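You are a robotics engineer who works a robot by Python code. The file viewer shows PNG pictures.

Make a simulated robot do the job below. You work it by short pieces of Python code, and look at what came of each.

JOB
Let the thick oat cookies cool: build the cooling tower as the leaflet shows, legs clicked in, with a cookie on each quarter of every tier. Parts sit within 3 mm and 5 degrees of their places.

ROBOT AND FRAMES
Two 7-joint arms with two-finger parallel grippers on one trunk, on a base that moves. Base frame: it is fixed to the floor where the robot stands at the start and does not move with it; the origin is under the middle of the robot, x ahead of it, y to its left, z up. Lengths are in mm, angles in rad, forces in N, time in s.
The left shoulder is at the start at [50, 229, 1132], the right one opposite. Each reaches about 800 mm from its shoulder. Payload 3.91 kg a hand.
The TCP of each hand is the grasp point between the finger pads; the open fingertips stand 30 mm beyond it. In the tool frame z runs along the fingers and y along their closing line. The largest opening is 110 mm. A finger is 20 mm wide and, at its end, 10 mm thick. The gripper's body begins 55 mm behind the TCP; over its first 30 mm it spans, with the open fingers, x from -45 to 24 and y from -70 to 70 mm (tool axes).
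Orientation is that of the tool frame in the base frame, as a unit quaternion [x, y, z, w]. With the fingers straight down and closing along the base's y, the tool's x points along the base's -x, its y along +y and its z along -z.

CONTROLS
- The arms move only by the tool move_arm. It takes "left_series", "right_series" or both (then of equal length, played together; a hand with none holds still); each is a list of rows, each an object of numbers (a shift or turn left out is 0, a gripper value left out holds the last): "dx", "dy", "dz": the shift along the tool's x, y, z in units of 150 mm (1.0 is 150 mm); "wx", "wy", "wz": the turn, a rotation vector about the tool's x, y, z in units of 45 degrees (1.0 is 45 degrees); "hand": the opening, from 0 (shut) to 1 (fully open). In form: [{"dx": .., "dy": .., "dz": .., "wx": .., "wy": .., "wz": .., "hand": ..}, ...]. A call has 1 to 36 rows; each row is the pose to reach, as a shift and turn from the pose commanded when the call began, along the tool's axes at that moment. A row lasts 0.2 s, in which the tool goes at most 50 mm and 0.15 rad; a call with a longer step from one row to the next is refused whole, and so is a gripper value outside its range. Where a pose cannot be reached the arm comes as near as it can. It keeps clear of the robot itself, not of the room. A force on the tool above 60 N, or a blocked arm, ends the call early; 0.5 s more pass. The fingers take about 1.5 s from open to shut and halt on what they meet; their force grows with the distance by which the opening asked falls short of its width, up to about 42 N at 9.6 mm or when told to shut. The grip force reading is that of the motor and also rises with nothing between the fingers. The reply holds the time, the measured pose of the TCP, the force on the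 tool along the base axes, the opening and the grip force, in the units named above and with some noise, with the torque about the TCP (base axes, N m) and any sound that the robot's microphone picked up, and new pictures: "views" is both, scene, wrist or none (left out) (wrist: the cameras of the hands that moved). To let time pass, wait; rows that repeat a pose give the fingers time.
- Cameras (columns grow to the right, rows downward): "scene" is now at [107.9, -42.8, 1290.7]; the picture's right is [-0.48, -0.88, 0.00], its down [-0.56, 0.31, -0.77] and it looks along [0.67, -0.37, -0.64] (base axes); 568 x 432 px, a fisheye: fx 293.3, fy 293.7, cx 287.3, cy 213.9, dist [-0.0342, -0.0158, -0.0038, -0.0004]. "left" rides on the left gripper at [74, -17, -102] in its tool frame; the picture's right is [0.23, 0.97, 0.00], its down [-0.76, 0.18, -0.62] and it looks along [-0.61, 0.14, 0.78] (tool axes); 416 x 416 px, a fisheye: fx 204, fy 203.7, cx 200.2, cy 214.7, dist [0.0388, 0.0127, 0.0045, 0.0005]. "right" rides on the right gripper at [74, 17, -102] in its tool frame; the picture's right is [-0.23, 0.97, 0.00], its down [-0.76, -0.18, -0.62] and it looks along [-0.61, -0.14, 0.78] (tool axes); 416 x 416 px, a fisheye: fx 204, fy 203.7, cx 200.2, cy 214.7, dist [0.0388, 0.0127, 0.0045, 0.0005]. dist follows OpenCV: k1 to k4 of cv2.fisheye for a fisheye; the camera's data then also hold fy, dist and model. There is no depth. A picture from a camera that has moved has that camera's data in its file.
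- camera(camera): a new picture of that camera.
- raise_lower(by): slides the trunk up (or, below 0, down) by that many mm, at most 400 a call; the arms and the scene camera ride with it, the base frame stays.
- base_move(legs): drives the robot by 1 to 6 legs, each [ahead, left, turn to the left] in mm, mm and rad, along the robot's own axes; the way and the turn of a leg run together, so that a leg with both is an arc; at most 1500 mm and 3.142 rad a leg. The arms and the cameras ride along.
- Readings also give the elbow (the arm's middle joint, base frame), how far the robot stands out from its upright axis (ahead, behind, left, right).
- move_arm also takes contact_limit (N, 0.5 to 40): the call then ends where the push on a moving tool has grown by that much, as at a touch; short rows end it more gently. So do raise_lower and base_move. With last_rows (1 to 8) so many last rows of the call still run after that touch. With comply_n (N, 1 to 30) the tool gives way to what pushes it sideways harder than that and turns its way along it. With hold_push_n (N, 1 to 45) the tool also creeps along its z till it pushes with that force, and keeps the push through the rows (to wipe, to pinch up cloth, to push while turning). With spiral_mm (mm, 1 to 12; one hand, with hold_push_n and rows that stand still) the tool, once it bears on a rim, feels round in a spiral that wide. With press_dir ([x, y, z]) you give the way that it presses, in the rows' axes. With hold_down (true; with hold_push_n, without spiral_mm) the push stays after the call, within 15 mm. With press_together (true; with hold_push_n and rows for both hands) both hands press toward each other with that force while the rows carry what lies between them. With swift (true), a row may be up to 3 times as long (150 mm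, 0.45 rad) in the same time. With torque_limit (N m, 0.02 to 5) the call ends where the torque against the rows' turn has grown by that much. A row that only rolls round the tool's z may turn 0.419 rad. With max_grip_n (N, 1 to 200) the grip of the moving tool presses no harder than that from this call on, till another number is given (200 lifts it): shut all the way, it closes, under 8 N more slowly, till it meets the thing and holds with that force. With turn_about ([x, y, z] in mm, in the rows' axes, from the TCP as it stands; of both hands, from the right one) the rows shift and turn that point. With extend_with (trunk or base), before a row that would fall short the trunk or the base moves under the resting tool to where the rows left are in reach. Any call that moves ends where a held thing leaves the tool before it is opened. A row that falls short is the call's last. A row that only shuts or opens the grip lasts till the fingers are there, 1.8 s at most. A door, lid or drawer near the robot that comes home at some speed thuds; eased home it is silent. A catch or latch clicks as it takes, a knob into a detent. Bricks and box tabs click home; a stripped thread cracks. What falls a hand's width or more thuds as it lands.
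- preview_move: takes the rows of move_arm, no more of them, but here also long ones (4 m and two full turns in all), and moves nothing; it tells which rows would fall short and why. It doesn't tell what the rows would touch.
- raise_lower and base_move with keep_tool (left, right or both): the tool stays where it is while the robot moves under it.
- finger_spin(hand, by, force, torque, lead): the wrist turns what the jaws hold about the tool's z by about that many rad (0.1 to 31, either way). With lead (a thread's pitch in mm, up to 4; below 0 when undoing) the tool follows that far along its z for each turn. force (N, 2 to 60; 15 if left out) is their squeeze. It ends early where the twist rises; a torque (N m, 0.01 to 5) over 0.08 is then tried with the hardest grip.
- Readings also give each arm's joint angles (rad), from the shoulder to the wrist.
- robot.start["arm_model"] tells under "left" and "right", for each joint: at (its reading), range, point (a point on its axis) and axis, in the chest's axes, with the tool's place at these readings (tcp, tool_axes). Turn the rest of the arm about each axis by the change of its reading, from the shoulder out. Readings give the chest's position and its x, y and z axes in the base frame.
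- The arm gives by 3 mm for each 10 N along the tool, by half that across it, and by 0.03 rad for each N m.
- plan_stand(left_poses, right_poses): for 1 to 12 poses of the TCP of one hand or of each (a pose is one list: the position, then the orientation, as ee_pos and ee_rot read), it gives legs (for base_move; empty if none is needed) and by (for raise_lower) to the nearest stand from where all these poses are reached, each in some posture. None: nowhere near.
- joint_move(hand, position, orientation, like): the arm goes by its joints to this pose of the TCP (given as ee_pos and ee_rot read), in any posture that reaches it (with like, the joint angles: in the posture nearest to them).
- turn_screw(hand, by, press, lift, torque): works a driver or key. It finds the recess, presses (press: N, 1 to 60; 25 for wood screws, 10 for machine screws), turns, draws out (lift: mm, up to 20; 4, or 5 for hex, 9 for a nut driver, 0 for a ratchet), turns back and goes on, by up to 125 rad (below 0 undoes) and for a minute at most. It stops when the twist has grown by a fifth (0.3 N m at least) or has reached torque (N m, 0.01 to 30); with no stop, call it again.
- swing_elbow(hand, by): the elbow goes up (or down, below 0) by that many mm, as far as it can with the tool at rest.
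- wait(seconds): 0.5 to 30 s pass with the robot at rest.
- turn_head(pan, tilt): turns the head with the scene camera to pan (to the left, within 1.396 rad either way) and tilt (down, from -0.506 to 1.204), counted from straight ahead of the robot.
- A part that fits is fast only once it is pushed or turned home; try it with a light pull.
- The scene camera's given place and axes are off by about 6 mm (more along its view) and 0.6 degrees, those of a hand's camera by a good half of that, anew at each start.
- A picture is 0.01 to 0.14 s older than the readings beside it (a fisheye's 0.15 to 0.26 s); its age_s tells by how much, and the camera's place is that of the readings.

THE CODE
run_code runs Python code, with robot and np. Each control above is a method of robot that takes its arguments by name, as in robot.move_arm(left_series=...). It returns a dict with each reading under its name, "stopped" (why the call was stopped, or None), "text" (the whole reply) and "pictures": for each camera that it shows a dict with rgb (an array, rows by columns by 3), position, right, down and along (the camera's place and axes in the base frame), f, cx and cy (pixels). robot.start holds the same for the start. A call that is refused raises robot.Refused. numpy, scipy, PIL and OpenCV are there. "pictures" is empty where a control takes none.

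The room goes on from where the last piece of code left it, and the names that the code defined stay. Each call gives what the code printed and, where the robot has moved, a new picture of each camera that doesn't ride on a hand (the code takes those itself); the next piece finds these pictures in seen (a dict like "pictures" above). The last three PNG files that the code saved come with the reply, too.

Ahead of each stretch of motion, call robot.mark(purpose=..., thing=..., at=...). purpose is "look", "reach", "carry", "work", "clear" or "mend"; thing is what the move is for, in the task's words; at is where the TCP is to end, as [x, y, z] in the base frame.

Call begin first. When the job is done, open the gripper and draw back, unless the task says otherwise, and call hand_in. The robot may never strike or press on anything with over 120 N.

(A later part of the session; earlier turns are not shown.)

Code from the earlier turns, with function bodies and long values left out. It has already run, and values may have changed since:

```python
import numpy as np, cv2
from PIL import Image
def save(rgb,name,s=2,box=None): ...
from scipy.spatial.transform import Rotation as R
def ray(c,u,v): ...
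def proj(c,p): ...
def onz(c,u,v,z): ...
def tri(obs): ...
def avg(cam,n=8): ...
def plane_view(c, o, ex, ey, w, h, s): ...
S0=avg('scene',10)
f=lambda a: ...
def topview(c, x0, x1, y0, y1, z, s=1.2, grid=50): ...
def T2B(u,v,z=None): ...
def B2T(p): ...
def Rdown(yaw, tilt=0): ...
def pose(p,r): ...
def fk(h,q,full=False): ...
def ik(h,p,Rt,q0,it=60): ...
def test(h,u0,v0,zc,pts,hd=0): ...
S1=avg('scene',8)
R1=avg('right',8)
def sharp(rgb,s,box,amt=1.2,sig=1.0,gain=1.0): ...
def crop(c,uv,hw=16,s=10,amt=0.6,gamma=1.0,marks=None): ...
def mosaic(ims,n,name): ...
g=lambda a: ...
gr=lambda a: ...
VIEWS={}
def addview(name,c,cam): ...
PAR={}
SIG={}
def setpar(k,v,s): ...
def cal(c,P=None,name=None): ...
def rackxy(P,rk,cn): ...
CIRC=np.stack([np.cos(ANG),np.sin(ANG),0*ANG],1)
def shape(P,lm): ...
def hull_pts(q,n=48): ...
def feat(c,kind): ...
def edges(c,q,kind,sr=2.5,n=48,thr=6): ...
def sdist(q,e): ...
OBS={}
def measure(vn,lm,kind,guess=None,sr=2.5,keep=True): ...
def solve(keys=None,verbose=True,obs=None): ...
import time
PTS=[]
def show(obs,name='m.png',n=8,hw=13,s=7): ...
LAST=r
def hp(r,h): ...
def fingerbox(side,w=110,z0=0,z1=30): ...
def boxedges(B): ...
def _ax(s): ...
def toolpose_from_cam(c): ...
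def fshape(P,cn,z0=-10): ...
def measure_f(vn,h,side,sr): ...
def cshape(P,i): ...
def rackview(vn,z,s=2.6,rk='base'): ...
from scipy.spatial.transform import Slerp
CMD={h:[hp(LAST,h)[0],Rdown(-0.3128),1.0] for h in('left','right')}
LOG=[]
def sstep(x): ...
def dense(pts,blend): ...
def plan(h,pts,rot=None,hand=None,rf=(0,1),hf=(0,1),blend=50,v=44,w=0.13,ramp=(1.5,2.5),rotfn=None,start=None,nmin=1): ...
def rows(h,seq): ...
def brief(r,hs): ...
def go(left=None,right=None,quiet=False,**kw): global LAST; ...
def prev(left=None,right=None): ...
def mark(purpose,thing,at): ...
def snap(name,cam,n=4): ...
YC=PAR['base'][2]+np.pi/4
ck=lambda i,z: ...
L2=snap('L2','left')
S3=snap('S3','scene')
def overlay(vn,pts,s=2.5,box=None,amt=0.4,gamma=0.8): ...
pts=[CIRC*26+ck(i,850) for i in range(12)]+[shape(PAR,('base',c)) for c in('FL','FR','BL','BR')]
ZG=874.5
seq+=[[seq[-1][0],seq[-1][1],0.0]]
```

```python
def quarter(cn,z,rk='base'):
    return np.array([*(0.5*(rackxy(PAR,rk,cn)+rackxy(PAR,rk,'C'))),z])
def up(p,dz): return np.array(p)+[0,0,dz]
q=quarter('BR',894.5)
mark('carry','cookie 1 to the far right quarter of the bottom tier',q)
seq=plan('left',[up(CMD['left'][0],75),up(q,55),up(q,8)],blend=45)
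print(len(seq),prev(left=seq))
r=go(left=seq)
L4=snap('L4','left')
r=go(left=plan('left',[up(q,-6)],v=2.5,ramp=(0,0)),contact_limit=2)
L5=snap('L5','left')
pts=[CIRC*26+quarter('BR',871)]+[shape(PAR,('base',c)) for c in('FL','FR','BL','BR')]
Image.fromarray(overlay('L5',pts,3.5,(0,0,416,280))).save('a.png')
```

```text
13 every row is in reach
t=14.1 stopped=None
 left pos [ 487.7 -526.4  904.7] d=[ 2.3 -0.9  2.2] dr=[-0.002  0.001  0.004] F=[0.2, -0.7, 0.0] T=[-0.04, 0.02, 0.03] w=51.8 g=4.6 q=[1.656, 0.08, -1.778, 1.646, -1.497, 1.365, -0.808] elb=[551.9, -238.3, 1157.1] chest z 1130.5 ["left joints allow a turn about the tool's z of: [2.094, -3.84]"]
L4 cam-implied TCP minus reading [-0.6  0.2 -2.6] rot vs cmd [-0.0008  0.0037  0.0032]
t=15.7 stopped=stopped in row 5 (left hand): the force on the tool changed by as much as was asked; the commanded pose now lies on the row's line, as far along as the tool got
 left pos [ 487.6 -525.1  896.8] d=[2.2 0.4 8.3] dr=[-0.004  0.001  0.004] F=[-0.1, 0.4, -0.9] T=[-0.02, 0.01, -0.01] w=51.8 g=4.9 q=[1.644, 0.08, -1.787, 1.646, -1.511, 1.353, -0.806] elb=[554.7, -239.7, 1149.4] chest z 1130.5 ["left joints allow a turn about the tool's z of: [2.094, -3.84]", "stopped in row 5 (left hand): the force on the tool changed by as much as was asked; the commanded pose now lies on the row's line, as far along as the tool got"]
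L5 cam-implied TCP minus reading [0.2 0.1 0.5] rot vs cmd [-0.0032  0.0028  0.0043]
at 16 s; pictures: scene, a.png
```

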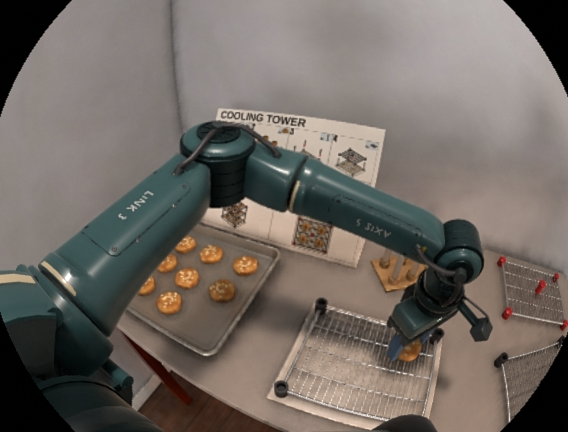

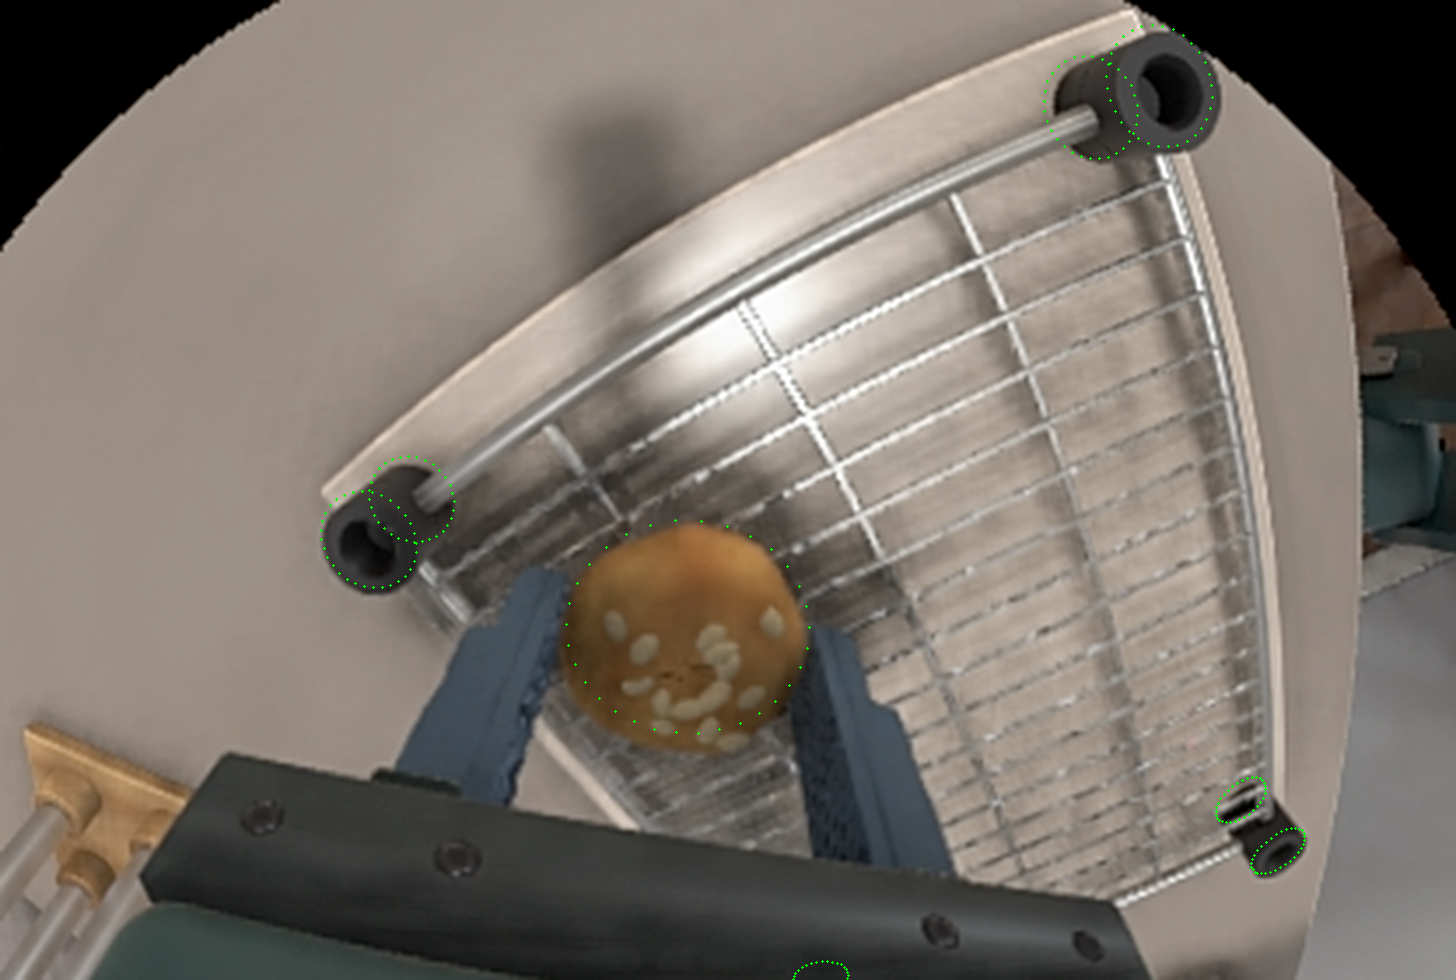

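```python
for k in list(PAR):
    if k.startswith('v_') and k[2]!='S': SIG[k]=np.array([.9,.9,.9,.0015,.0015,.0015])
def snap(name,cam,n=4,quiet=False):
    c=addview(name,avg(cam,n),cam); setpar('v_'+name,[0]*6,[.9,.9,.9,.0015,.0015,.0015] if cam!='scene' else [.5,.5,.5,.001,.001,.001]); c['read']={k:v for k,v in LAST.items() if k!='pictures'}
    if cam!='scene':
        c['cmd']=(CMD[cam][0].copy(),CMD[cam][1]); p,rr=toolpose_from_cam(c)
        if not quiet: print(' ',name,'cam TCP - cmd',np.round(p-CMD[cam][0],1),'rot',np.round((rr*CMD[cam][1].inv()).as_rotvec(),4))
    return c
QN={'FL':'near left','FR':'near right','BL':'far left','BR':'far right'}
def release_cookie(n):
    mark('clear',f'cookie {n}',CMD['left'][0])
    return go(left=[[CMD['left'][0],CMD['left'][1],68/110]],quiet=True)
def fetch_cookie(i,n,lift=60,yaw=None,via=None):
    mark('reach',f'cookie {n} on the tray',ck(i,ZG))
    pts=[up(CMD['left'][0],lift)]+(via or [])+[ck(i,ZG+75),ck(i,ZG)]
    seq=plan('left',pts,Rdown(YC if yaw is None else yaw),68/110,rf=(.1,.75),hf=(0,.5),blend=40,ramp=(1.5,4))
    seq+=[[seq[-1][0],seq[-1][1],0.0]]
    t=prev(left=seq); assert t.startswith('every row'),t
    r=go(left=seq,max_grip_n=5)
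    assert not r['stopped'] and 46<r['left_width']<58
def put_cookie(n,cn,z,tier,via=None,lift=75,over=55,yaw=None):
    q=quarter(cn,z); mark('carry',f'cookie {n} to the {QN[cn]} quarter of the {tier} tier',q)
    seq=plan('left',[up(CMD['left'][0],lift)]+(via or [])+[up(q,over),q],Rdown(YC if yaw is None else yaw),rf=(.15,.8),blend=40,ramp=(2,5))
    t=prev(left=seq); assert t.startswith('every row'),t
    r=go(left=seq); assert not r['stopped'] and r['left_width']>44
    return r
release_cookie(1)
fetch_cookie(4,2)
put_cookie(2,'FR',896.5,'bottom')
snap('L6','left')
pts=[CIRC*26+quarter(c,871) for c in QN]+[shape(PAR,('base',c)) for c in QN]
Image.fromarray(overlay('L6',pts,3.5,(0,0,416,280))).save('a.png')
```

```text
t=20.9 stopped=None
 left pos [ 604.3 -187.8  874.1] d=[-1.4  0.7 -0.4] dr=[-0.002  0.001  0.004] F=[0.4, -0.4, 0.0] T=[0.0, 0.03, 0.0] w=52.3 g=7.9 q=[1.621, 1.173, -1.859, 2.025, -1.66, 1.344, -1.497] elb=[475.2, 76.7, 1135.3] chest z 1132.0 ["left joints allow a turn about the tool's z of: [1.396, -4.363]"]
t=24.2 stopped=None
 left pos [ 400.2 -498.4  894.5] d=[-1.8 -0.3 -2. ] dr=[-0.002  0.001  0.004] F=[-0.4, -0.5, 3.0] T=[0.03, 0.02, 0.0] w=52.3 g=8.2 q=[1.656, 0.054, -1.792, 1.929, -1.566, 1.335, -0.494] elb=[553.5, -245.9, 1154.8] chest z 1132.0 ["left joints allow a turn about the tool's z of: [2.443, -3.491]"]
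  L6 cam TCP - cmd [-1.   0.2 -2.8] rot [-0.004   0.0023  0.0047]
at 24 s; pictures: scene, a.png
```

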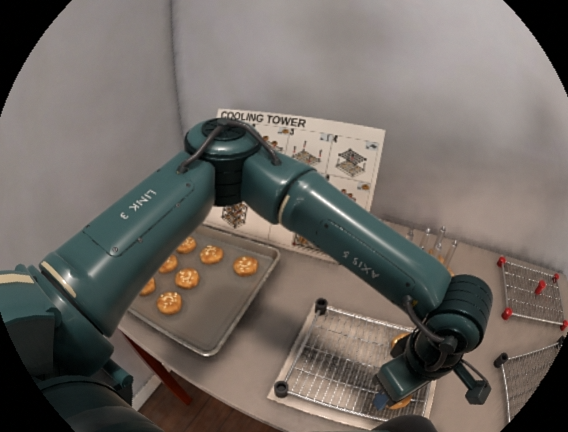

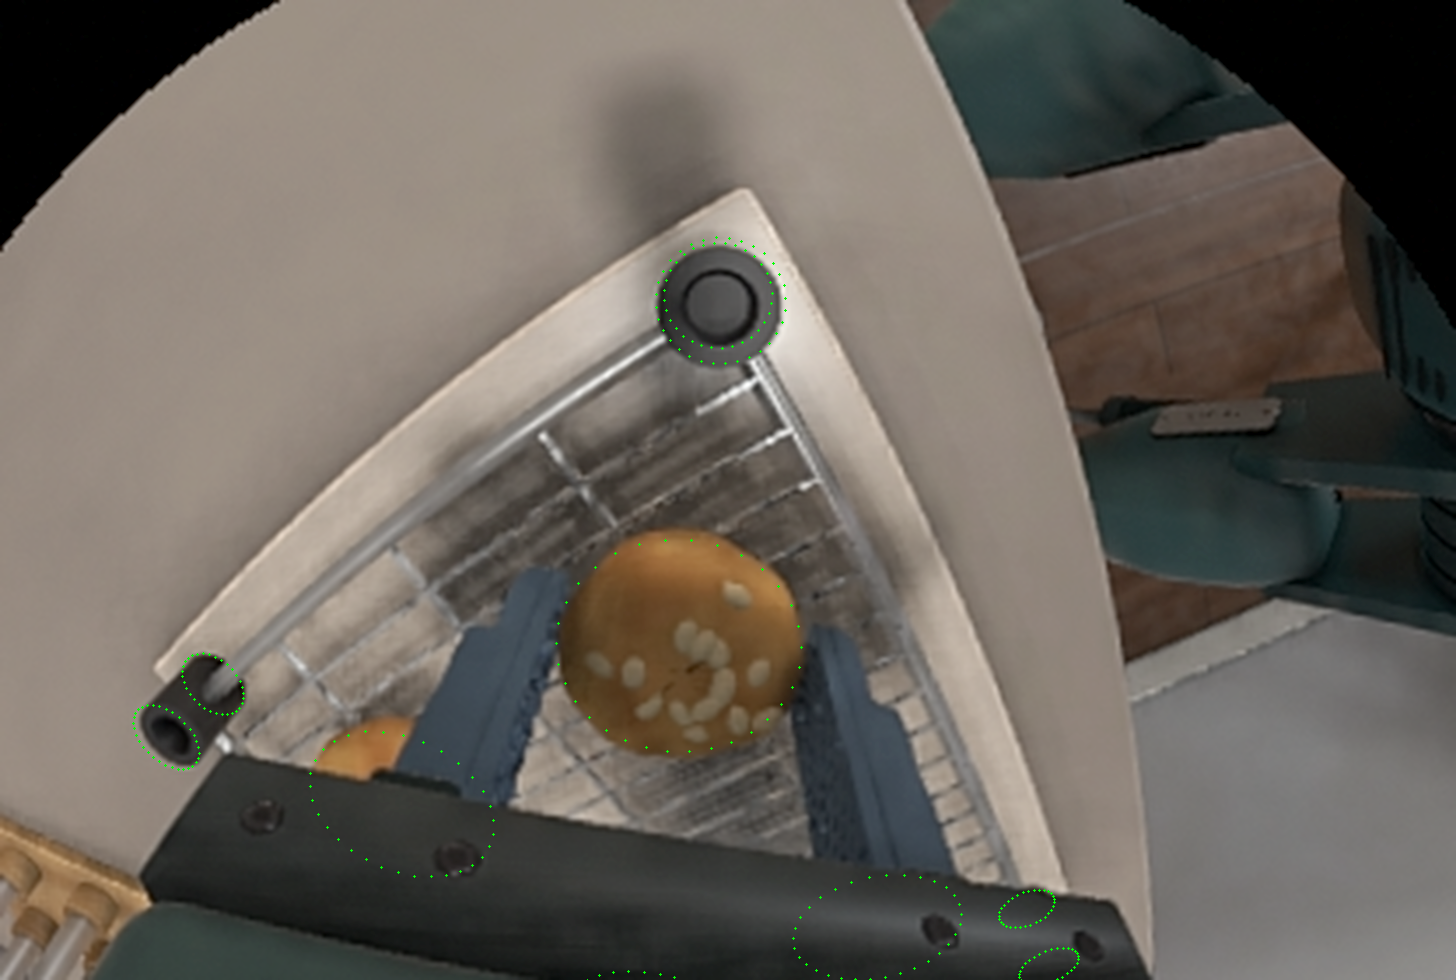

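```python
S0['cam']='scene'
c0=cal(S0); c1=cal(S1,name='S1'); c2=cal(S3,name='S3')
TRt=tri([(c0,*f((771,180))),(c1,*f((252,333))),(c2,384.5,130.3)]); BRt=tri([(c0,*f((795,430))),(c1,*f((347,672))),(c2,*f((888,668)))])
BLt=tri([(c0,*f((431,467))),(c1,*f((32,781))),(c2,*f((494,552)))])
print(TRt,BRt,BLt)
nL=np.cross(BLt[0]-BRt[0],TRt[0]-BRt[0]); nL/=np.linalg.norm(nL); nL*=np.sign(nL[2]); print(nL)
def handpts(p,rr,w=110):
    B=[[x,y,z] for x in(-48,30) for y in(-75,75) for z in(-55,-85)]+[[x,y,z] for x in(-50,45) for y in(-85,85) for z in(-85,-125)]+[[x,y,-230] for x in(-55,55) for y in(-55,55)]
    return rr.apply(B)+p
for i in range(8,12):
    print(i,[round(float(((handpts(ck(i,ZG),Rdown(y))-BRt[0])@nL).min())) for y in(YC,YC-0.25,YC-0.5)])
```

```text
(array([ 839.94175139, -500.99243448, 1101.0771901 ]), [array([-0.1,  0.1]), array([-0.5, -0.4]), array([0.5, 0.4])]) (array([ 699.52721555, -453.95866689,  842.71460253]), [array([-0.3, -0.4]), array([0.1, 0. ]), array([0.2, 0.6])]) (array([828.92177888, -58.166023  , 844.64431061]), [array([0.2, 0.5]), array([-0.6, -0.9]), array([-0.1,  0.4])])
[-0.8253688   0.26740943  0.49725098]
8 [46, 53, 64]
9 [49, 55, 66]
10 [48, 54, 65]
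11 [48, 55, 65]
at 24 s; pictures: none, as the robot has not moved
```

```python
CMD['left'][0]=CMD['left'][0]+np.array([-1.2,0.2,-1.2])
def fetch_cookie(i,n,lift=60,yaw=None,via=None):
    mark('reach',f'cookie {n} on the tray',ck(i,ZG))
    pts=[up(CMD['left'][0],lift)]+(via or [])+[ck(i,ZG+75),ck(i,ZG)]
    seq=plan('left',pts,Rdown(YC if yaw is None else yaw),68/110,rf=(.1,.75),hf=(0,.5),blend=40,ramp=(1.5,4))
    seq+=[[seq[-1][0],seq[-1][1],0.0]]
    t=prev(left=seq); assert t.startswith('every row'),t
    r=go(left=seq,max_grip_n=4)
    assert not r['stopped'] and 46<r['left_width']<58
release_cookie(2)
fetch_cookie(8,3)
put_cookie(3,'BL',896.5,'bottom')
snap('L7','left')
release_cookie(3)
fetch_cookie(1,4)
put_cookie(4,'FL',896.5,'bottom')
snap('L8','left')
pts=[CIRC*26+quarter(c,871) for c in QN]+[shape(PAR,('base',c)) for c in QN]
Image.fromarray(np.hstack([overlay(v,pts,2,(0,0,416,280)) for v in('L7','L8')])).save('a.png')
```

```text
t=29.9 stopped=None
 left pos [ 680.2 -220.3  874.9] d=[ 0.1 -0.   0.4] dr=[-0.001  0.004  0.004] F=[0.2, 0.6, 0.3] T=[-0.01, 0.05, -0.01] w=52.1 g=7.4 q=[1.613, 0.955, -1.84, 1.689, -1.573, 1.335, -1.627] elb=[517.9, 23.3, 1132.9] chest z 1131.9 ["left joints allow a turn about the tool's z of: [1.222, -4.538]"]
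t=32.6 stopped=None
 left pos [ 520.5 -416.9  896.3] d=[ 0.2  2.2 -0.2] dr=[-0.001  0.004  0.004] F=[-0.7, -0.5, 0.4] T=[0.01, 0.01, -0.02] w=52.1 g=4.6 q=[1.644, 0.442, -1.798, 1.93, -1.576, 1.363, -0.874] elb=[564.6, -129.0, 1148.9] chest z 1132.0 ["left joints allow a turn about the tool's z of: [2.094, -3.84]"]
  L7 cam TCP - cmd [0.6 0.1 0.1] rot [-0.0028  0.0021  0.0053]
t=38.1 stopped=None
 left pos [557.7 -87.7 874.4] d=[ 0.6  1.2 -0.1] dr=[-0.001  0.004  0.004] F=[0.0, -0.3, 0.4] T=[-0.01, -0.01, 0.03] w=52.6 g=4.7 q=[1.587, 1.566, -1.834, 2.192, -1.716, 1.37, -1.714] elb=[375.0, 142.4, 1126.3] chest z 1132.2 ["left joints allow a turn about the tool's z of: [1.222, -4.712]"]
t=41.4 stopped=None
 left pos [ 436.5 -394.1  897.9] d=[-0.3 -2.3  1.4] dr=[-0.001  0.004  0.004] F=[0.0, 0.4, -0.2] T=[0.01, 0.0, 0.01] w=52.6 g=5.6 q=[1.658, 0.438, -1.815, 2.222, -1.634, 1.356, -0.576] elb=[567.9, -129.8, 1152.6] chest z 1132.1 ["left joints allow a turn about the tool's z of: [2.269, -3.491]"]
  L8 cam TCP - cmd [0.2 0.2 1.5] rot [-0.0029  0.0044  0.0037]
at 41 s; pictures: scene, a.png
```

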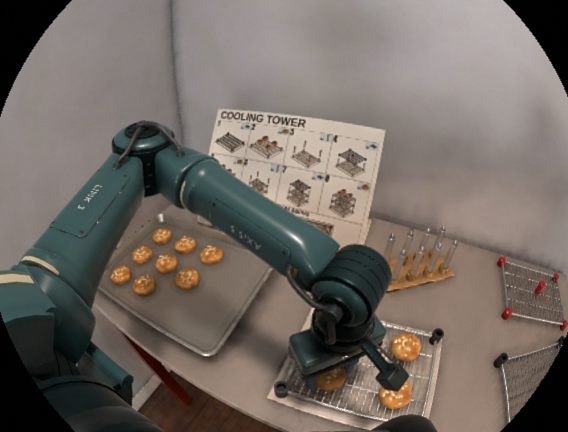

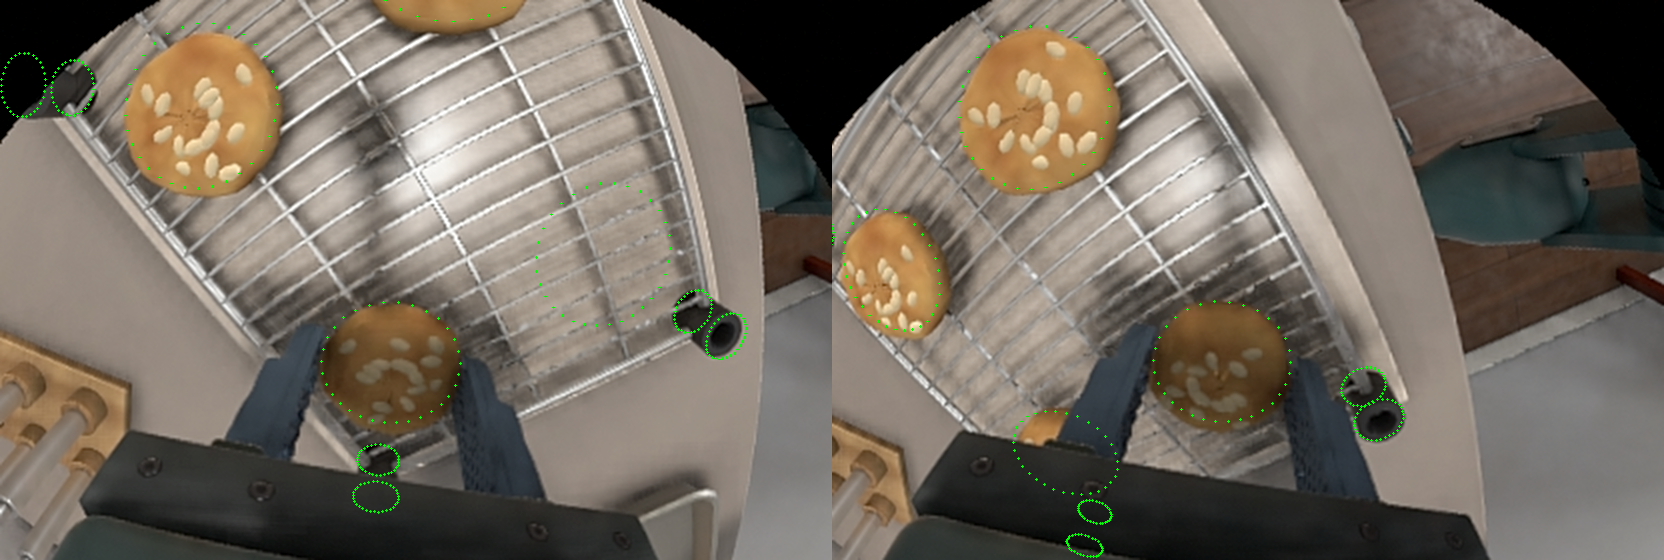

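```python
release_cookie(4)
pk=ck(5,985)
mark('clear','cookie 4',pk)
r=go(left=plan('left',[up(CMD['left'][0],75),pk],blend=60))
snap('L9','left'); S4=snap('S4','scene',8)
mark('look','legs in their holder and the sockets',hp(LAST,'right')[0])
LAST=robot.turn_head(pan=-0.1,tilt=0.8)
S5=snap('S5','scene',10)
Image.fromarray(overlay('S5',[shape(PAR,(k,c)) for c in QN for k in('base','mid','red')],2.5)).save('a.png')
Image.fromarray(np.hstack([overlay('L5',None,6,(0,196,100,296)),overlay('L7',None,6,(0,160,100,260)),overlay('L8',None,6,(0,190,100,290))])).save('b.png')
```

```text
t=44.8 stopped=None
 left pos [ 627.5 -103.1  985.2] d=[0.3 0.8 0.2] dr=[-0.003  0.005  0.002] F=[-0.3, 0.0, 0.0] T=[-0.01, 0.04, 0.02] w=67.5 g=0.1 q=[1.803, 1.381, -1.686, 1.946, -1.485, 1.66, -1.791] elb=[422.0, 113.9, 1146.7] chest z 1132.0 ["left joints allow a turn about the tool's z of: [1.222, -4.712]"]
  L9 cam TCP - cmd [1.2 1.4 0.7] rot [-0.0017  0.0023  0.0022]
at 46 s; pictures: scene, a.png, b.png
```

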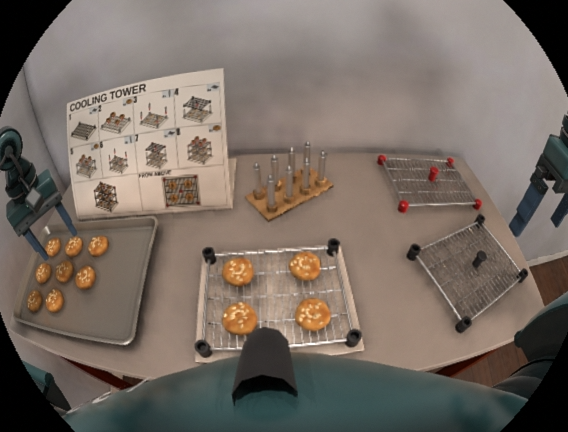

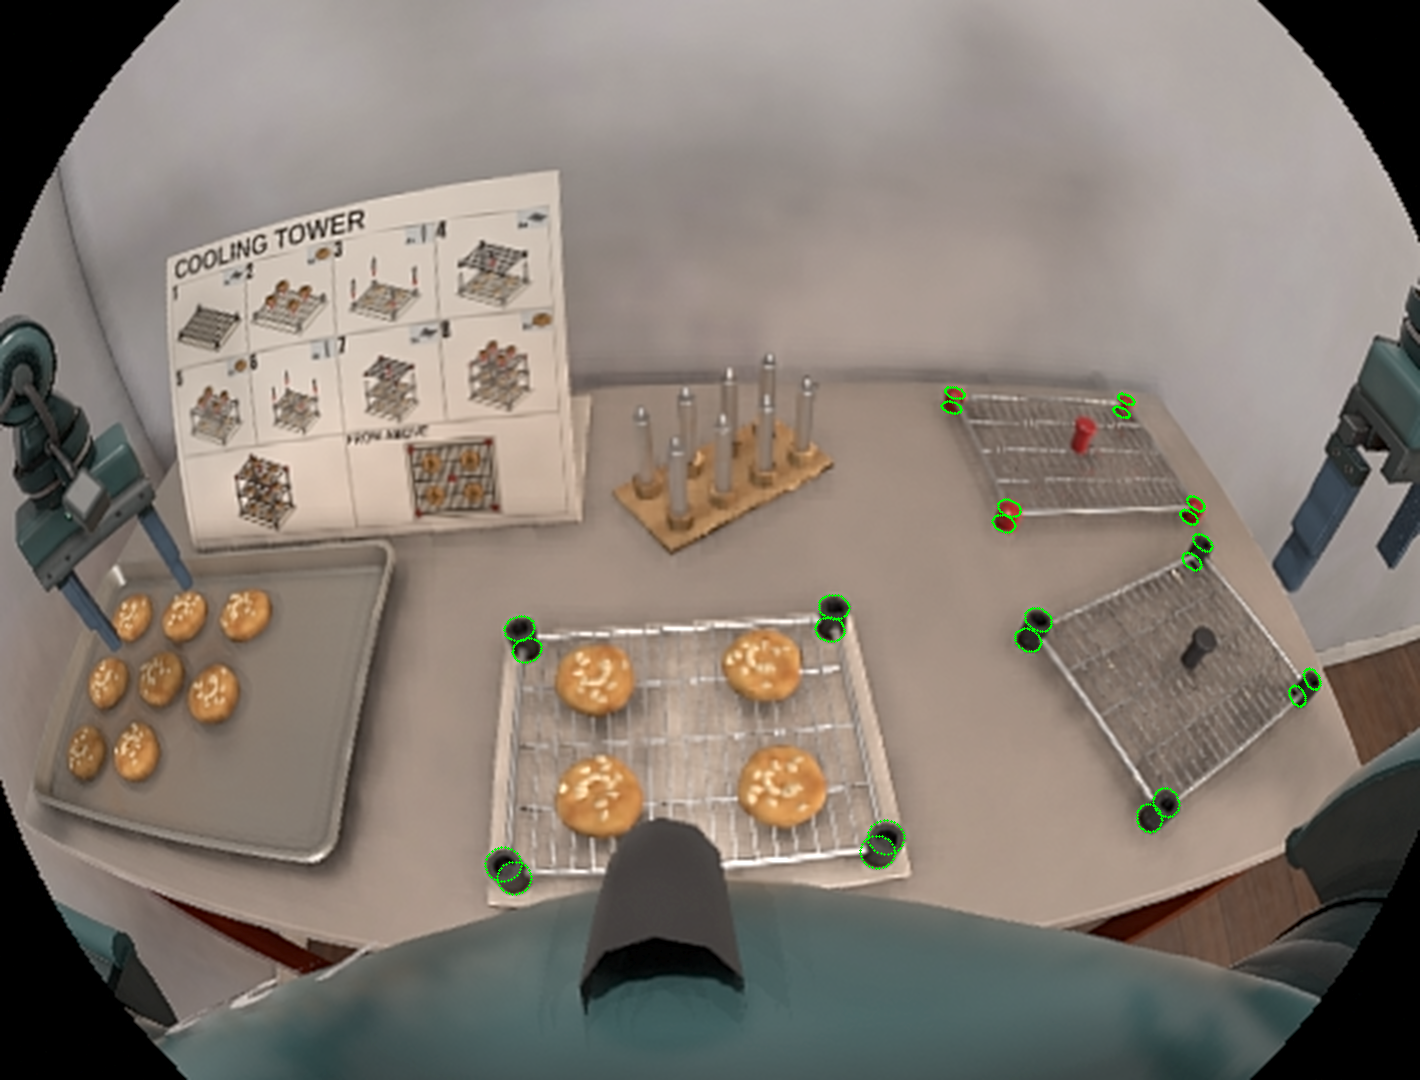

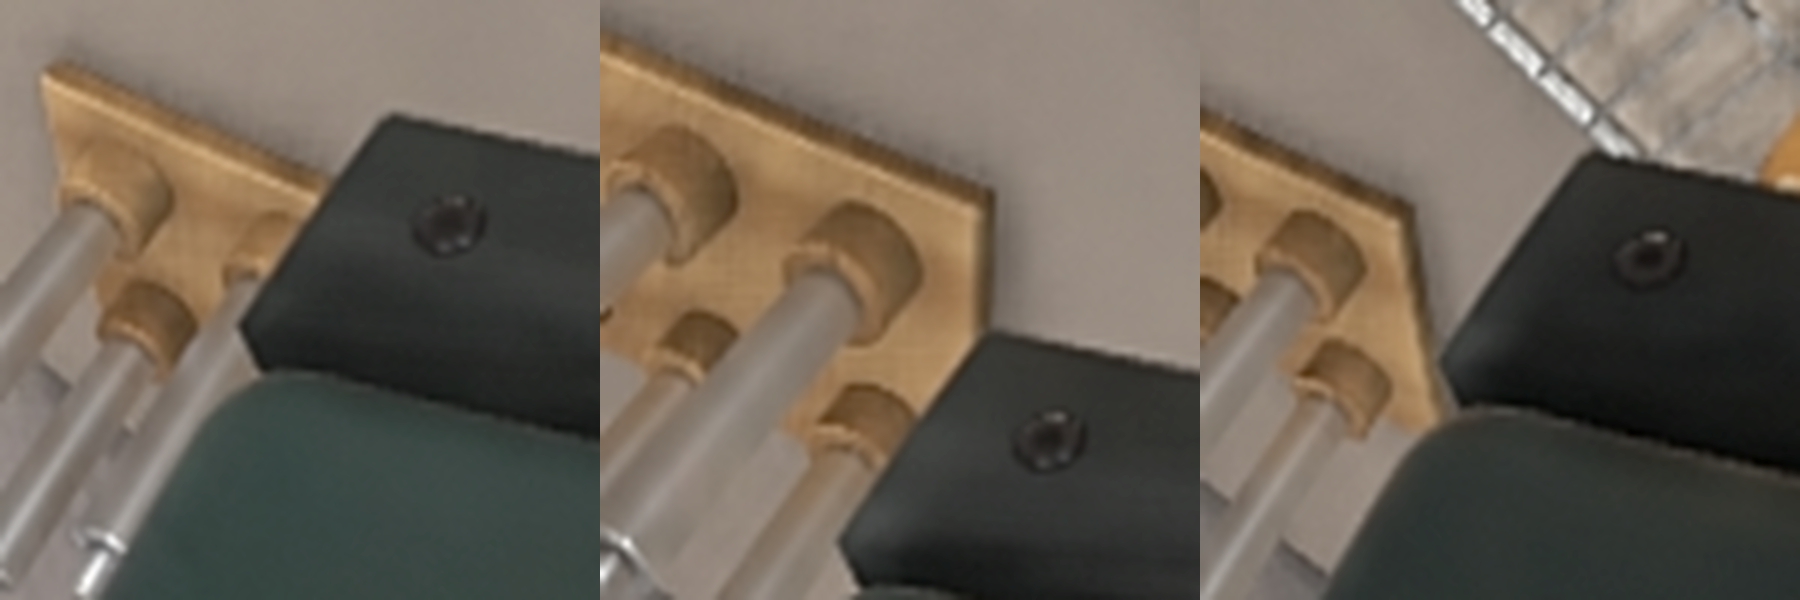

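```python
for k in('base','mid','red'):
    for c in QN: measure('S5',(k,c),'red' if k=='red' else 'dark')
for vn,cs in [('L5',['FR','BR','FL']),('L4',['FR','BR','FL']),('L6',['FR','BR']),('L7',['FL']),('L8',['FL'])]:
    for c in cs: measure(vn,('base',c),'dark',sr=4)
def active(obs=None):
    vs={o[0] for o in (obs or OBS)}|{p[0] for p in PTS}
    return [k for k in PAR if not k.startswith('ck') and k!='cs' and (not k.startswith('v_') or k[2:] in vs)]
t0=time.time(); rs=solve(active()); print(time.time()-t0)
for k in active():
    if k.startswith('v_'): print(k,np.round(PAR[k][:3],1),np.round(PAR[k][3:],4))
def gridcrop(vn,box,s,pts=None,amt=0.8,gamma=1.0):
    im=overlay(vn,pts,s,box,amt,gamma)
    for u in range((box[0]//10+1)*10,box[2],10):
        x=int((u-box[0]+.5)*s); cv2.line(im,(x,0),(x,8),(255,255,0),1); cv2.putText(im,str(u),(x-12,20),0,0.4,(255,255,0),1)
    for v in range((box[1]//10+1)*10,box[3],10):
        y=int((v-box[1]+.5)*s); cv2.line(im,(0,y),(8,y),(255,255,0),1); cv2.putText(im,str(v),(10,y+4),0,0.4,(255,255,0),1)
    return im
Image.fromarray(np.hstack([gridcrop('S5',(242,135,337,225),9),gridcrop('L1',(120,165,205,255),9)])).save('a.png')
```

```text
c_scene [-2.9673, 5.0202, 4.1004, 0.0003, -0.0067, -0.0014] +- [0.4738, 0.5574, 0.4533, 0.0011, 0.0011, 0.001]
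c_left [3.3345, 3.1124, -5.6382, 0.0024, 0.0015, -0.0017] +- [0.496, 0.5362, 0.6389, 0.0015, 0.0014, 0.0013]
c_right [-0.456, 0.6322, -1.5515, -0.0053, -0.0015, -0.0047] +- [0.8809, 0.9111, 0.9381, 0.0021, 0.0019, 0.0017]
eb [-0.33, -0.32, -0.54] +- [0.05, 0.06, 0.07]
zt [836.69] +- [0.81]
ab [112.09, 88.06] +- [0.18, 0.15]
base [461.6159, -458.3851, -0.3171] +- [0.48, 0.32, 0.0]
mid [343.7638, -843.0369, -0.0468] +- [0.44, 0.51, 0.0]
red [593.1378, -935.099, -0.3609] +- [0.74, 0.74, 0.0]
sb [10.97, 7.48, 34.12] +- [0.07, 0.48, 0.48]
sm [11.17, -0.0, 26.13] +- [0.15, 0.05, 0.43]
sr [10.82, -0.0, 19.22] +- [0.19, 0.05, 0.41]
fing [9.67, 10.46, 30.02, 1.34] +- [0.14, 0.2, 0.3, 0.36]
dh_left [-1.72, 0.4, -2.09] +- [0.45, 0.37, 0.43]
dh_right [0.65, 0.61, -0.5] +- [0.4, 0.67, 0.55]
13.787837982177734
v_S1 [-0.5  0.  -0. ] [-0.0001 -0.0004 -0.0003]
v_S2 [ 0.5  0.1 -0.1] [-0.0001  0.0006  0.0007]
v_L1 [0.6 0.2 0.7] [ 0.0006 -0.0004  0.0002]
v_R1 [-0.1  0.1 -0.1] [-0.0005 -0.0001 -0.0004]
v_L4 [ 0.2  1.8 -2.2] [-0.0003  0.0011 -0.0003]
v_L5 [-0.6 -1.9  2.3] [ 0.0001 -0.0002  0.0002]
v_L6 [ 0.9  0.4 -1.1] [-0.0002  0.0001 -0.0003]
v_L7 [ 0.3  0.9 -0.4] [-0.0004  0.0002  0.0004]
v_L8 [-1.  -1.   0.3] [ 0.0004 -0.0006 -0.0003]
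v_S5 [-0.  -0.2  0.4] [ 0.0002 -0.0004 -0.0004]
at 46 s; pictures: a.png
```

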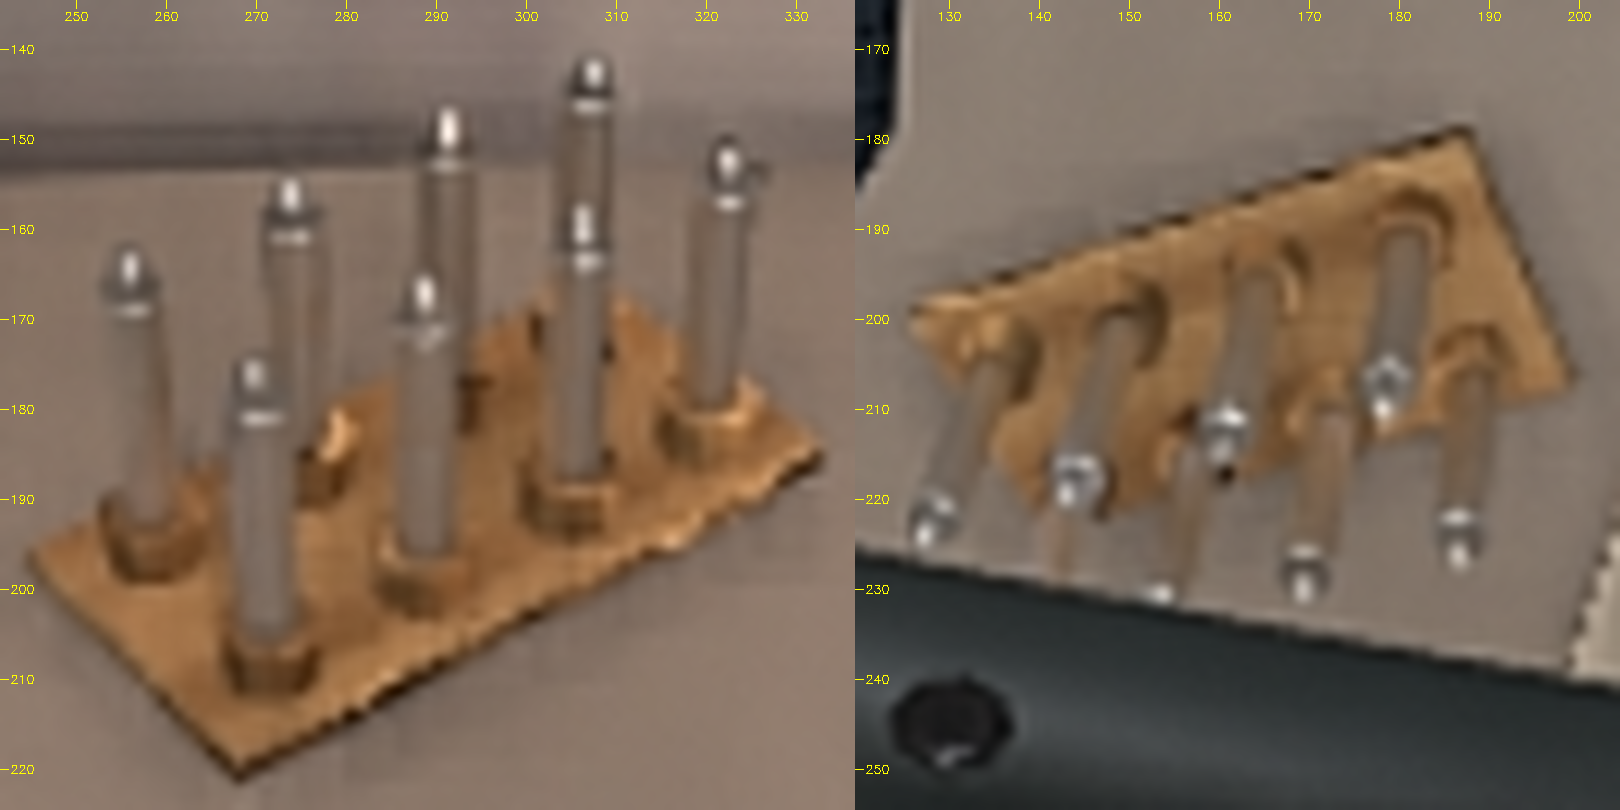

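```python
pS=lambda x,y:np.array([242+(x+.5)/9-.5,135+(y+.5)/9-.5]); pL=lambda x,y:np.array([120+(x-855+.5)/9-.5,165+(y+.5)/9-.5])
setpar('hold',[690,-595,0.25,44,50],[30,30,.3,8,8]); setpar('leg',[80,18],[15,5])
def legxy(P,nm):
    x,y,t,p1,p2=P['hold']; a=(2.5-int(nm[1]))*p1; b=(-.5 if nm[0]=='n' else .5)*p2
    return np.array([x+np.cos(t)*b-np.sin(t)*a,y+np.sin(t)*b+np.cos(t)*a])
def legpt(nm,k): return lambda P:np.array([*legxy(P,nm),P['zt'][0]+P['leg'][k]])
PTS=[]
for nm_,xy in dict(n1=(258,397),n2=(426,316),n3=(585,243),n4=(727,185),f1=(131,290),f2=(292,220),f3=(447,148),f4=(589,90)).items(): PTS.append(('S5',legpt(nm_,0),pS(*xy),0.5))
for nm_,xy in dict(n1=(268,630),n2=(426,541),n3=(582,467),n4=(714,398),f1=(151,508)).items(): PTS.append(('S5',legpt(nm_,1),pS(*xy),0.6))
for nm_,xy in dict(n1=(1386,380),n2=(1226,425),n3=(1078,480),n4=(932,519),f1=(1457,533),f2=(1306,571)).items(): PTS.append(('L1',legpt(nm_,0),pL(*xy),0.5))
for nm_,xy in dict(n1=(1408,250),n2=(1253,287),n3=(1113,322),n4=(993,363),f1=(1475,382),f2=(1325,420)).items(): PTS.append(('L1',legpt(nm_,1),pL(*xy),0.6))
p2=lambda x,y:np.array([362+(x+.5)/9-.5,215+(y+.5)/9-.5]); p1=lambda x,y:np.array([140+(x-900+.5)/8-.5,178+(y+.5)/8-.5])
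for nm_,xy in dict(n1=(362,350),n2=(534,318),n3=(689,290),n4=(829,261),f1=(268,201),f2=(436,177),f3=(587,155),f4=(725,130)).items(): PTS.append(('S2',legpt(nm_,0),p2(*xy),0.5))
for nm_,xy in dict(n1=(1105,440),n2=(1231,328),n3=(1350,226),n4=(1464,135),f1=(984,366),f2=(1106,264),f3=(1222,173),f4=(1336,85)).items(): PTS.append(('S1',legpt(nm_,0),p1(*xy),0.5))
rs=solve(['hold','leg'],obs=[]); print(np.round(np.array(rs).T,1))
PTS=[]
LN=['n1','n2','n3','n4','f1','f2','f3','f4']
for n in LN: print(n,legxy(PAR,n).round(1))
def legshape(xy,z0,z1,r=6): return np.vstack([CIRC[::2]*r+[*xy,z] for z in(z0,z1)])
zt=PAR['zt'][0]
pts=[legshape(legxy(PAR,n),zt+PAR['leg'][1],zt+PAR['leg'][0]) for n in LN]+[np.array([[*legxy(PAR,n),zt+PAR['leg'][0]+d] for d in(5,10,15)]) for n in LN]
Image.fromarray(np.hstack([gridcrop('S5',(242,135,337,225),8,pts),gridcrop('L7',(0,165,60,255),8,pts),gridcrop('R1',(335,190,395,280),8,pts)])).save('a.png')
CH=np.array(LAST['chest position']); HD=np.arctan2(LAST['chest axes'][0][1],LAST['chest axes'][0][0]); print(CH,HD)
qRseed=np.array([1.6,0.6,-1.7,1.5,-1.6,1.4,-1.5])
def reach(h,p,rr,seed=None):
    Rb=R.from_euler('z',-HD); q,e,a=ik(h,Rb.apply(np.array(p)-CH),(Rb*rr).as_matrix(),qRseed if seed is None else seed)
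    return q,e,a
for n in LN:
    for tilt in(0,0.2):
        q,e,a=reach('right',[*legxy(PAR,n),925],Rdown(-0.4,tilt)); print(n,tilt,q.round(2),round(e,1),round(a,3))
```

```text
hold [698.27, -590.58, 0.25, 44.97, 50.4] +- [1.26, 0.58, 0.0, 0.24, 0.49]
leg [89.16, 22.55] +- [1.07, 1.48]
[[ 0.1  0.2 -0.1  0.2 -0.1  0.1 -0.   0.1  0.4  0.2 -0.9 -0.5 -0.1  0.3
   0.1 -0.3  0.3  0.6  0.2  0.2  1.1  1.3  0.2 -0.1  0.9  0.4  0.2  0.2
   0.4  0.3 -0.   0.1  0.3  0.2  0.3  0.4  0.3 -0.1  0.   0.3 -0. ]
 [ 0.1  0.3  0.4 -0.5 -0.3 -0.5  0.2 -0.1 -0.5  0.4  0.2  0.1  0.3  0.6
   0.8 -0.4 -0.2 -0.1  0.1 -0.7  0.1  1.1  1.1  0.   0.2  0.3  0.4  0.2
   0.2  0.2  0.1 -0.   0.2 -0.5  0.   0.2  0.1 -0.1  0.1 -0.2  0. ]]
n1 [ 657.2 -531.4]
n2 [ 668.3 -575. ]
n3 [ 679.4 -618.6]
n4 [ 690.5 -662.2]
f1 [ 706. -519.]
f2 [ 717.1 -562.6]
f3 [ 728.2 -606.2]
f4 [ 739.3 -649.7]
[ 138.7 -351.1 1132. ] -0.31286485081250415
n1 0 [ 1.59  0.12 -1.67  1.08 -1.51  1.5  -2.1 ] 0.0 0.0
n1 0.2 [ 1.62  0.18 -1.71  1.29 -1.68  1.39 -1.93] 0.0 0.0
n2 0 [ 1.59  0.17 -1.67  1.01 -1.5   1.5  -2.21] 0.0 0.0
n2 0.2 [ 1.61  0.25 -1.71  1.25 -1.67  1.37 -2.03] 0.0 0.0
n3 0 [ 1.58  0.2  -1.67  0.92 -1.5   1.5  -2.34] 0.1 0.0
n3 0.2 [ 1.61  0.3  -1.71  1.18 -1.66  1.36 -2.15] 0.0 0.0
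n4 0 [ 1.58  0.2  -1.67  0.77 -1.5   1.51 -2.48] 0.0 0.0
n4 0.2 [ 1.6   0.33 -1.7   1.08 -1.64  1.34 -2.29] 0.0 0.0
f1 0 [ 1.57 -0.13 -1.66  0.61 -1.5   1.52 -2.32] 0.0 0.0
f1 0.2 [ 1.59  0.   -1.7   0.94 -1.65  1.38 -2.1 ] 0.0 0.0
f2 0 [ 1.56 -0.11 -1.66  0.48 -1.49  1.52 -2.46] 0.0 0.0
f2 0.2 [ 1.59  0.06 -1.69  0.89 -1.64  1.37 -2.2 ] 0.0 0.0
f3 0 [ 1.55 -0.21 -1.66  0.13 -1.49  1.54 -2.71] 1.3 0.003
f3 0.2 [ 1.58  0.09 -1.69  0.79 -1.63  1.35 -2.33] 0.0 0.0
f4 0 [ 1.56 -0.03 -1.68  0.36 -1.47  1.51 -2.66] 16.8 0.018
f4 0.2 [ 1.57  0.09 -1.68  0.65 -1.61  1.35 -2.48] 0.1 0.0
at 46 s; pictures: a.png
```

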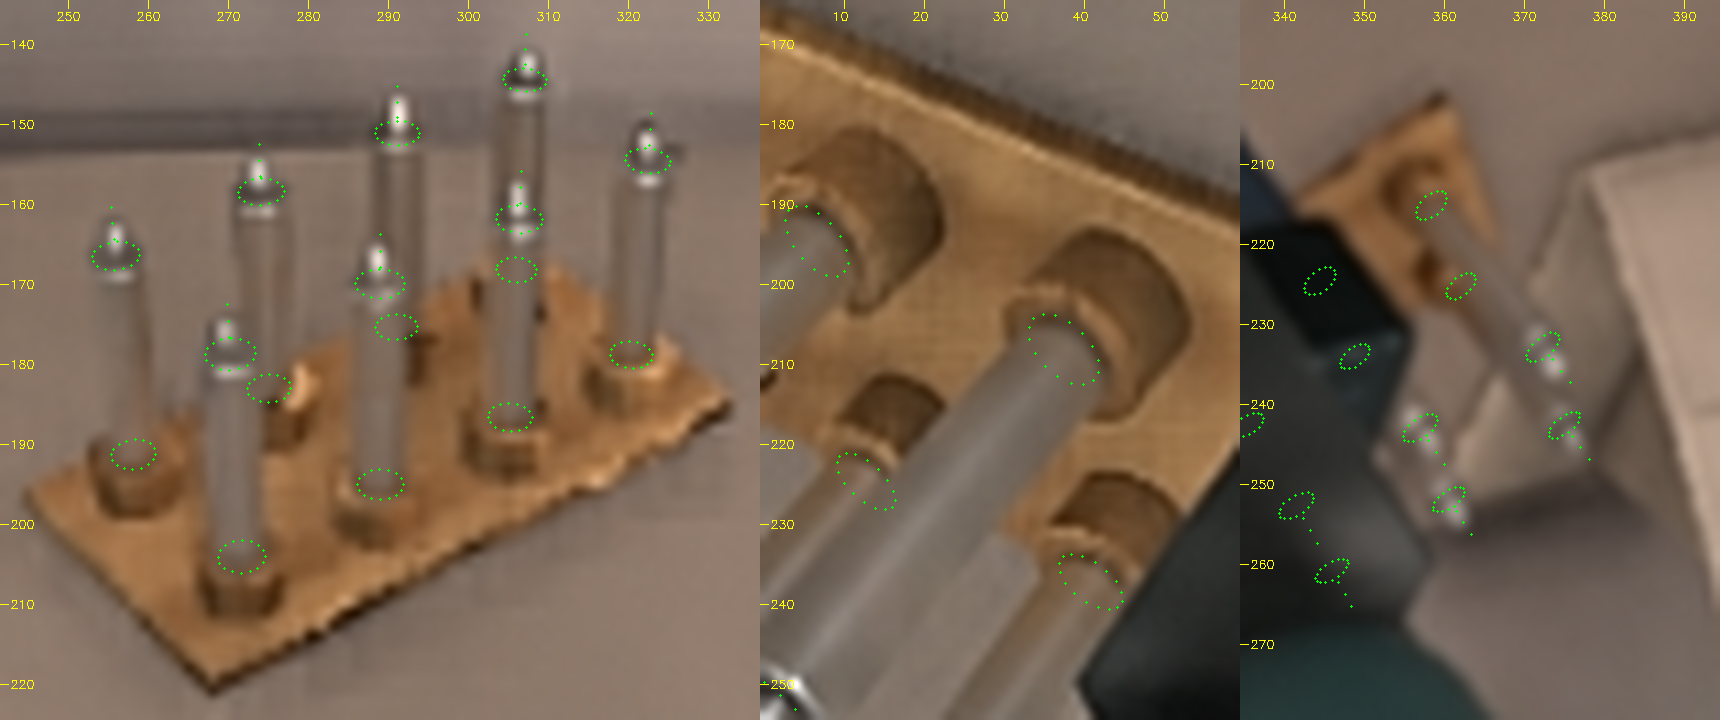

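```python
CMD['right'][0]=np.mean([v['read']['right_ee_pos'] for v in VIEWS.values() if 'read' in v],0); print(CMD['right'][0])
CMD['right'][1]=toolpose_from_cam(R1)[1]; print(CMD['right'][1].as_euler('zyx'),Rdown(HD).as_euler('zyx'))
CMD['right'][1]=Rdown(HD)
YL=-0.6; ZL=910.
lg=lambda n,z:np.array([*legxy(PAR,n),z])
seq=plan('right',[lg('n1',1060),lg('n1',972)],Rdown(YL),30/110,rf=(0,.8),hf=(0,.8),blend=80,ramp=(1.5,3))
t=prev(right=seq); print(len(seq),t); assert t.startswith('every row')
mark('reach','leg 1 in the holder',lg('n1',ZL))
r=go(right=seq)
snap('R2','right',6); snap('S6','scene')
def legpts(names): return [legshape(legxy(PAR,n),zt+21.5,zt+88) for n in names]+[np.array([[*legxy(PAR,n),zt+88+d] for d in(5,10)]) for n in names]
Image.fromarray(overlay('R2',legpts(LN)+[shape(PAR,('base',c)) for c in QN],3.5,(0,0,416,280))).save('a.png')
```

```text
[ 279.19090909 -779.14545455 1090.88181818]
[-2.82948212e+00  1.27324537e-03 -3.14076261e+00] [-2.8287278   0.          3.14159265]
14 right hand would fall short: row 8, 9, 10, 11, 12, 13, 14 (row 8: joint 1, 2 at its end (1 is at the shoulder); short by 13.0 mm and 0.017 rad; another posture of the arm reaches the last pose; with extend_with the robot looks for a place from which the rows are in reach)
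Traceback (most recent call last):
  File "code23", line 8, in <module>
    t=prev(right=seq); print(len(seq),t); assert t.startswith('every row')
                                                 ~~~~~~~~~~~~^^^^^^^^^^^^^
AssertionError
at 46 s; pictures: scene
```

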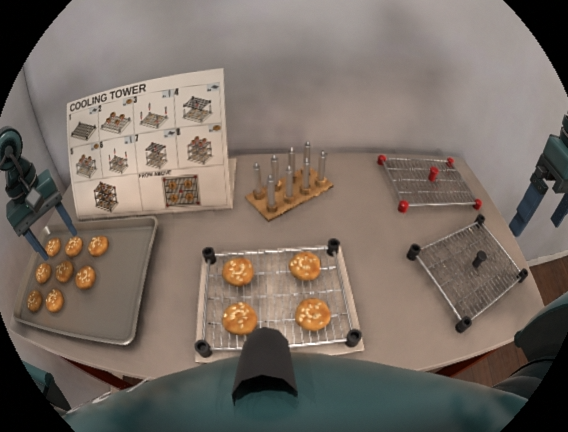

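```python
for via in ([[330,-780,1000]],[[400,-780,990]],[[300,-790,985],[500,-680,985]]):
    seq=plan('right',via+[lg('n1',1000),lg('n1',972)] if False else via+[lg('n1',975)],Rdown(YL),30/110,rf=(0,.8),hf=(0,.8),blend=80,ramp=(1.5,3))
    print(via,len(seq),prev(right=seq))
q0=np.array(LAST['right_joint angles']); q1,e,a=reach('right',lg('n1',1000),Rdown(YL)); print(q1.round(2),e)
Rb=R.from_euler('z',HD)
for t in np.linspace(0,1,9):
    p,Ax=fk('right',q0+(q1-q0)*t); print((Rb.apply(p)+CH).round(),Rb.apply(Ax[:,2]).round(2))
```

```text
[[330, -780, 1000]] 14 right hand would fall short: row 10, 11, 12, 13, 14 (row 10: joint 1, 2 at its end (1 is at the shoulder); short by 45.0 mm and 0.017 rad; another posture of the arm reaches the last pose; with extend_with the robot looks for a place from which the rows are in reach)
[[400, -780, 990]] 14 right hand would fall short: row 9, 10, 11, 12, 13, 14 (row 9: joint 1, 2 at its end (1 is at the shoulder); short by 3.0 mm and 0.0 rad; another posture of the arm reaches the last pose; with extend_with the robot looks for a place from which the rows are in reach)
[[300, -790, 985], [500, -680, 985]] 15 every row is in reach
[ 1.71  0.11 -1.61  1.06 -1.44  1.62 -1.91] 0.0031096096597286005
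[ 279. -779. 1092.] [-0.  0. -1.]
[ 330. -778. 1074.] [ 0.05  0.21 -0.98]
[ 387. -763. 1056.] [ 0.06  0.36 -0.93]
[ 446. -734. 1039.] [ 0.03  0.46 -0.89]
[ 501. -693. 1024.] [-0.02  0.49 -0.87]
[ 549. -644. 1011.] [-0.07  0.46 -0.89]
[ 589. -597. 1001.] [-0.1   0.36 -0.93]
[ 624. -558.  995.] [-0.08  0.2  -0.98]
[ 657. -531. 1000.] [ 0.  0. -1.]
at 46 s; pictures: scene
```

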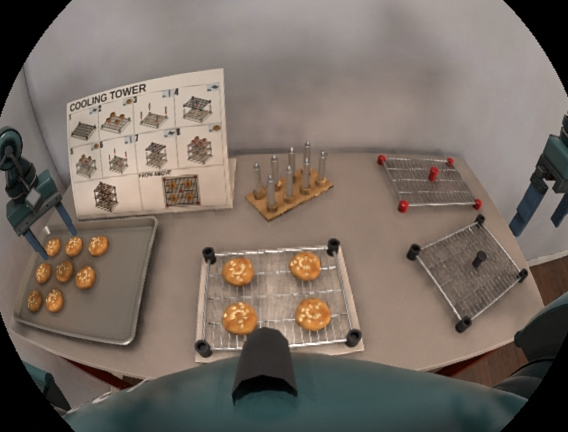

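```python
p=lg('n1',992); q1,e,a=reach('right',p,Rdown(YL))
mark('reach','leg 1 in the holder',lg('n1',ZL))
LAST=r=robot.joint_move(hand='right',position=[float(x) for x in p],orientation=[float(x) for x in Rdown(YL).as_quat()],like=[float(x) for x in q1])
CMD['right']=[p,Rdown(YL),1.0]; brief(r,['right'])
snap('R2','right',6); snap('S6','scene')
def legpts(names): return [legshape(legxy(PAR,n),zt+21.5,zt+88) for n in names]+[np.array([[*legxy(PAR,n),zt+88+d] for d in(5,10)]) for n in names]
Image.fromarray(overlay('R2',legpts(LN)+[shape(PAR,('base',c)) for c in QN],3.5,(0,0,416,280))).save('a.png')
Image.fromarray(np.hstack([gridcrop('R2',(145,110,245,220),8),gridcrop('R2',(145,110,245,220),8,legpts(LN))])).save('b.png')
```

```text
t=49.4 stopped=None
 right pos [ 656.4 -530.5  992.1] d=[-0.8  0.9  0.1] dr=[-0.001  0.004 -0.003] F=[0.0, 0.9, -0.9] T=[-0.01, -0.02, 0.01] w=109.8 g=0.1 q=[1.667, 0.112, -1.583, 1.061, -1.484, 1.618, -1.902] elb=[407.1, -692.7, 1166.5] chest z 1137.0 []
  R2 cam TCP - cmd [ 0.5  0.5 -0.3] rot [ 0.0019  0.0033 -0.0022]
at 49 s; pictures: scene, a.png, b.png
```

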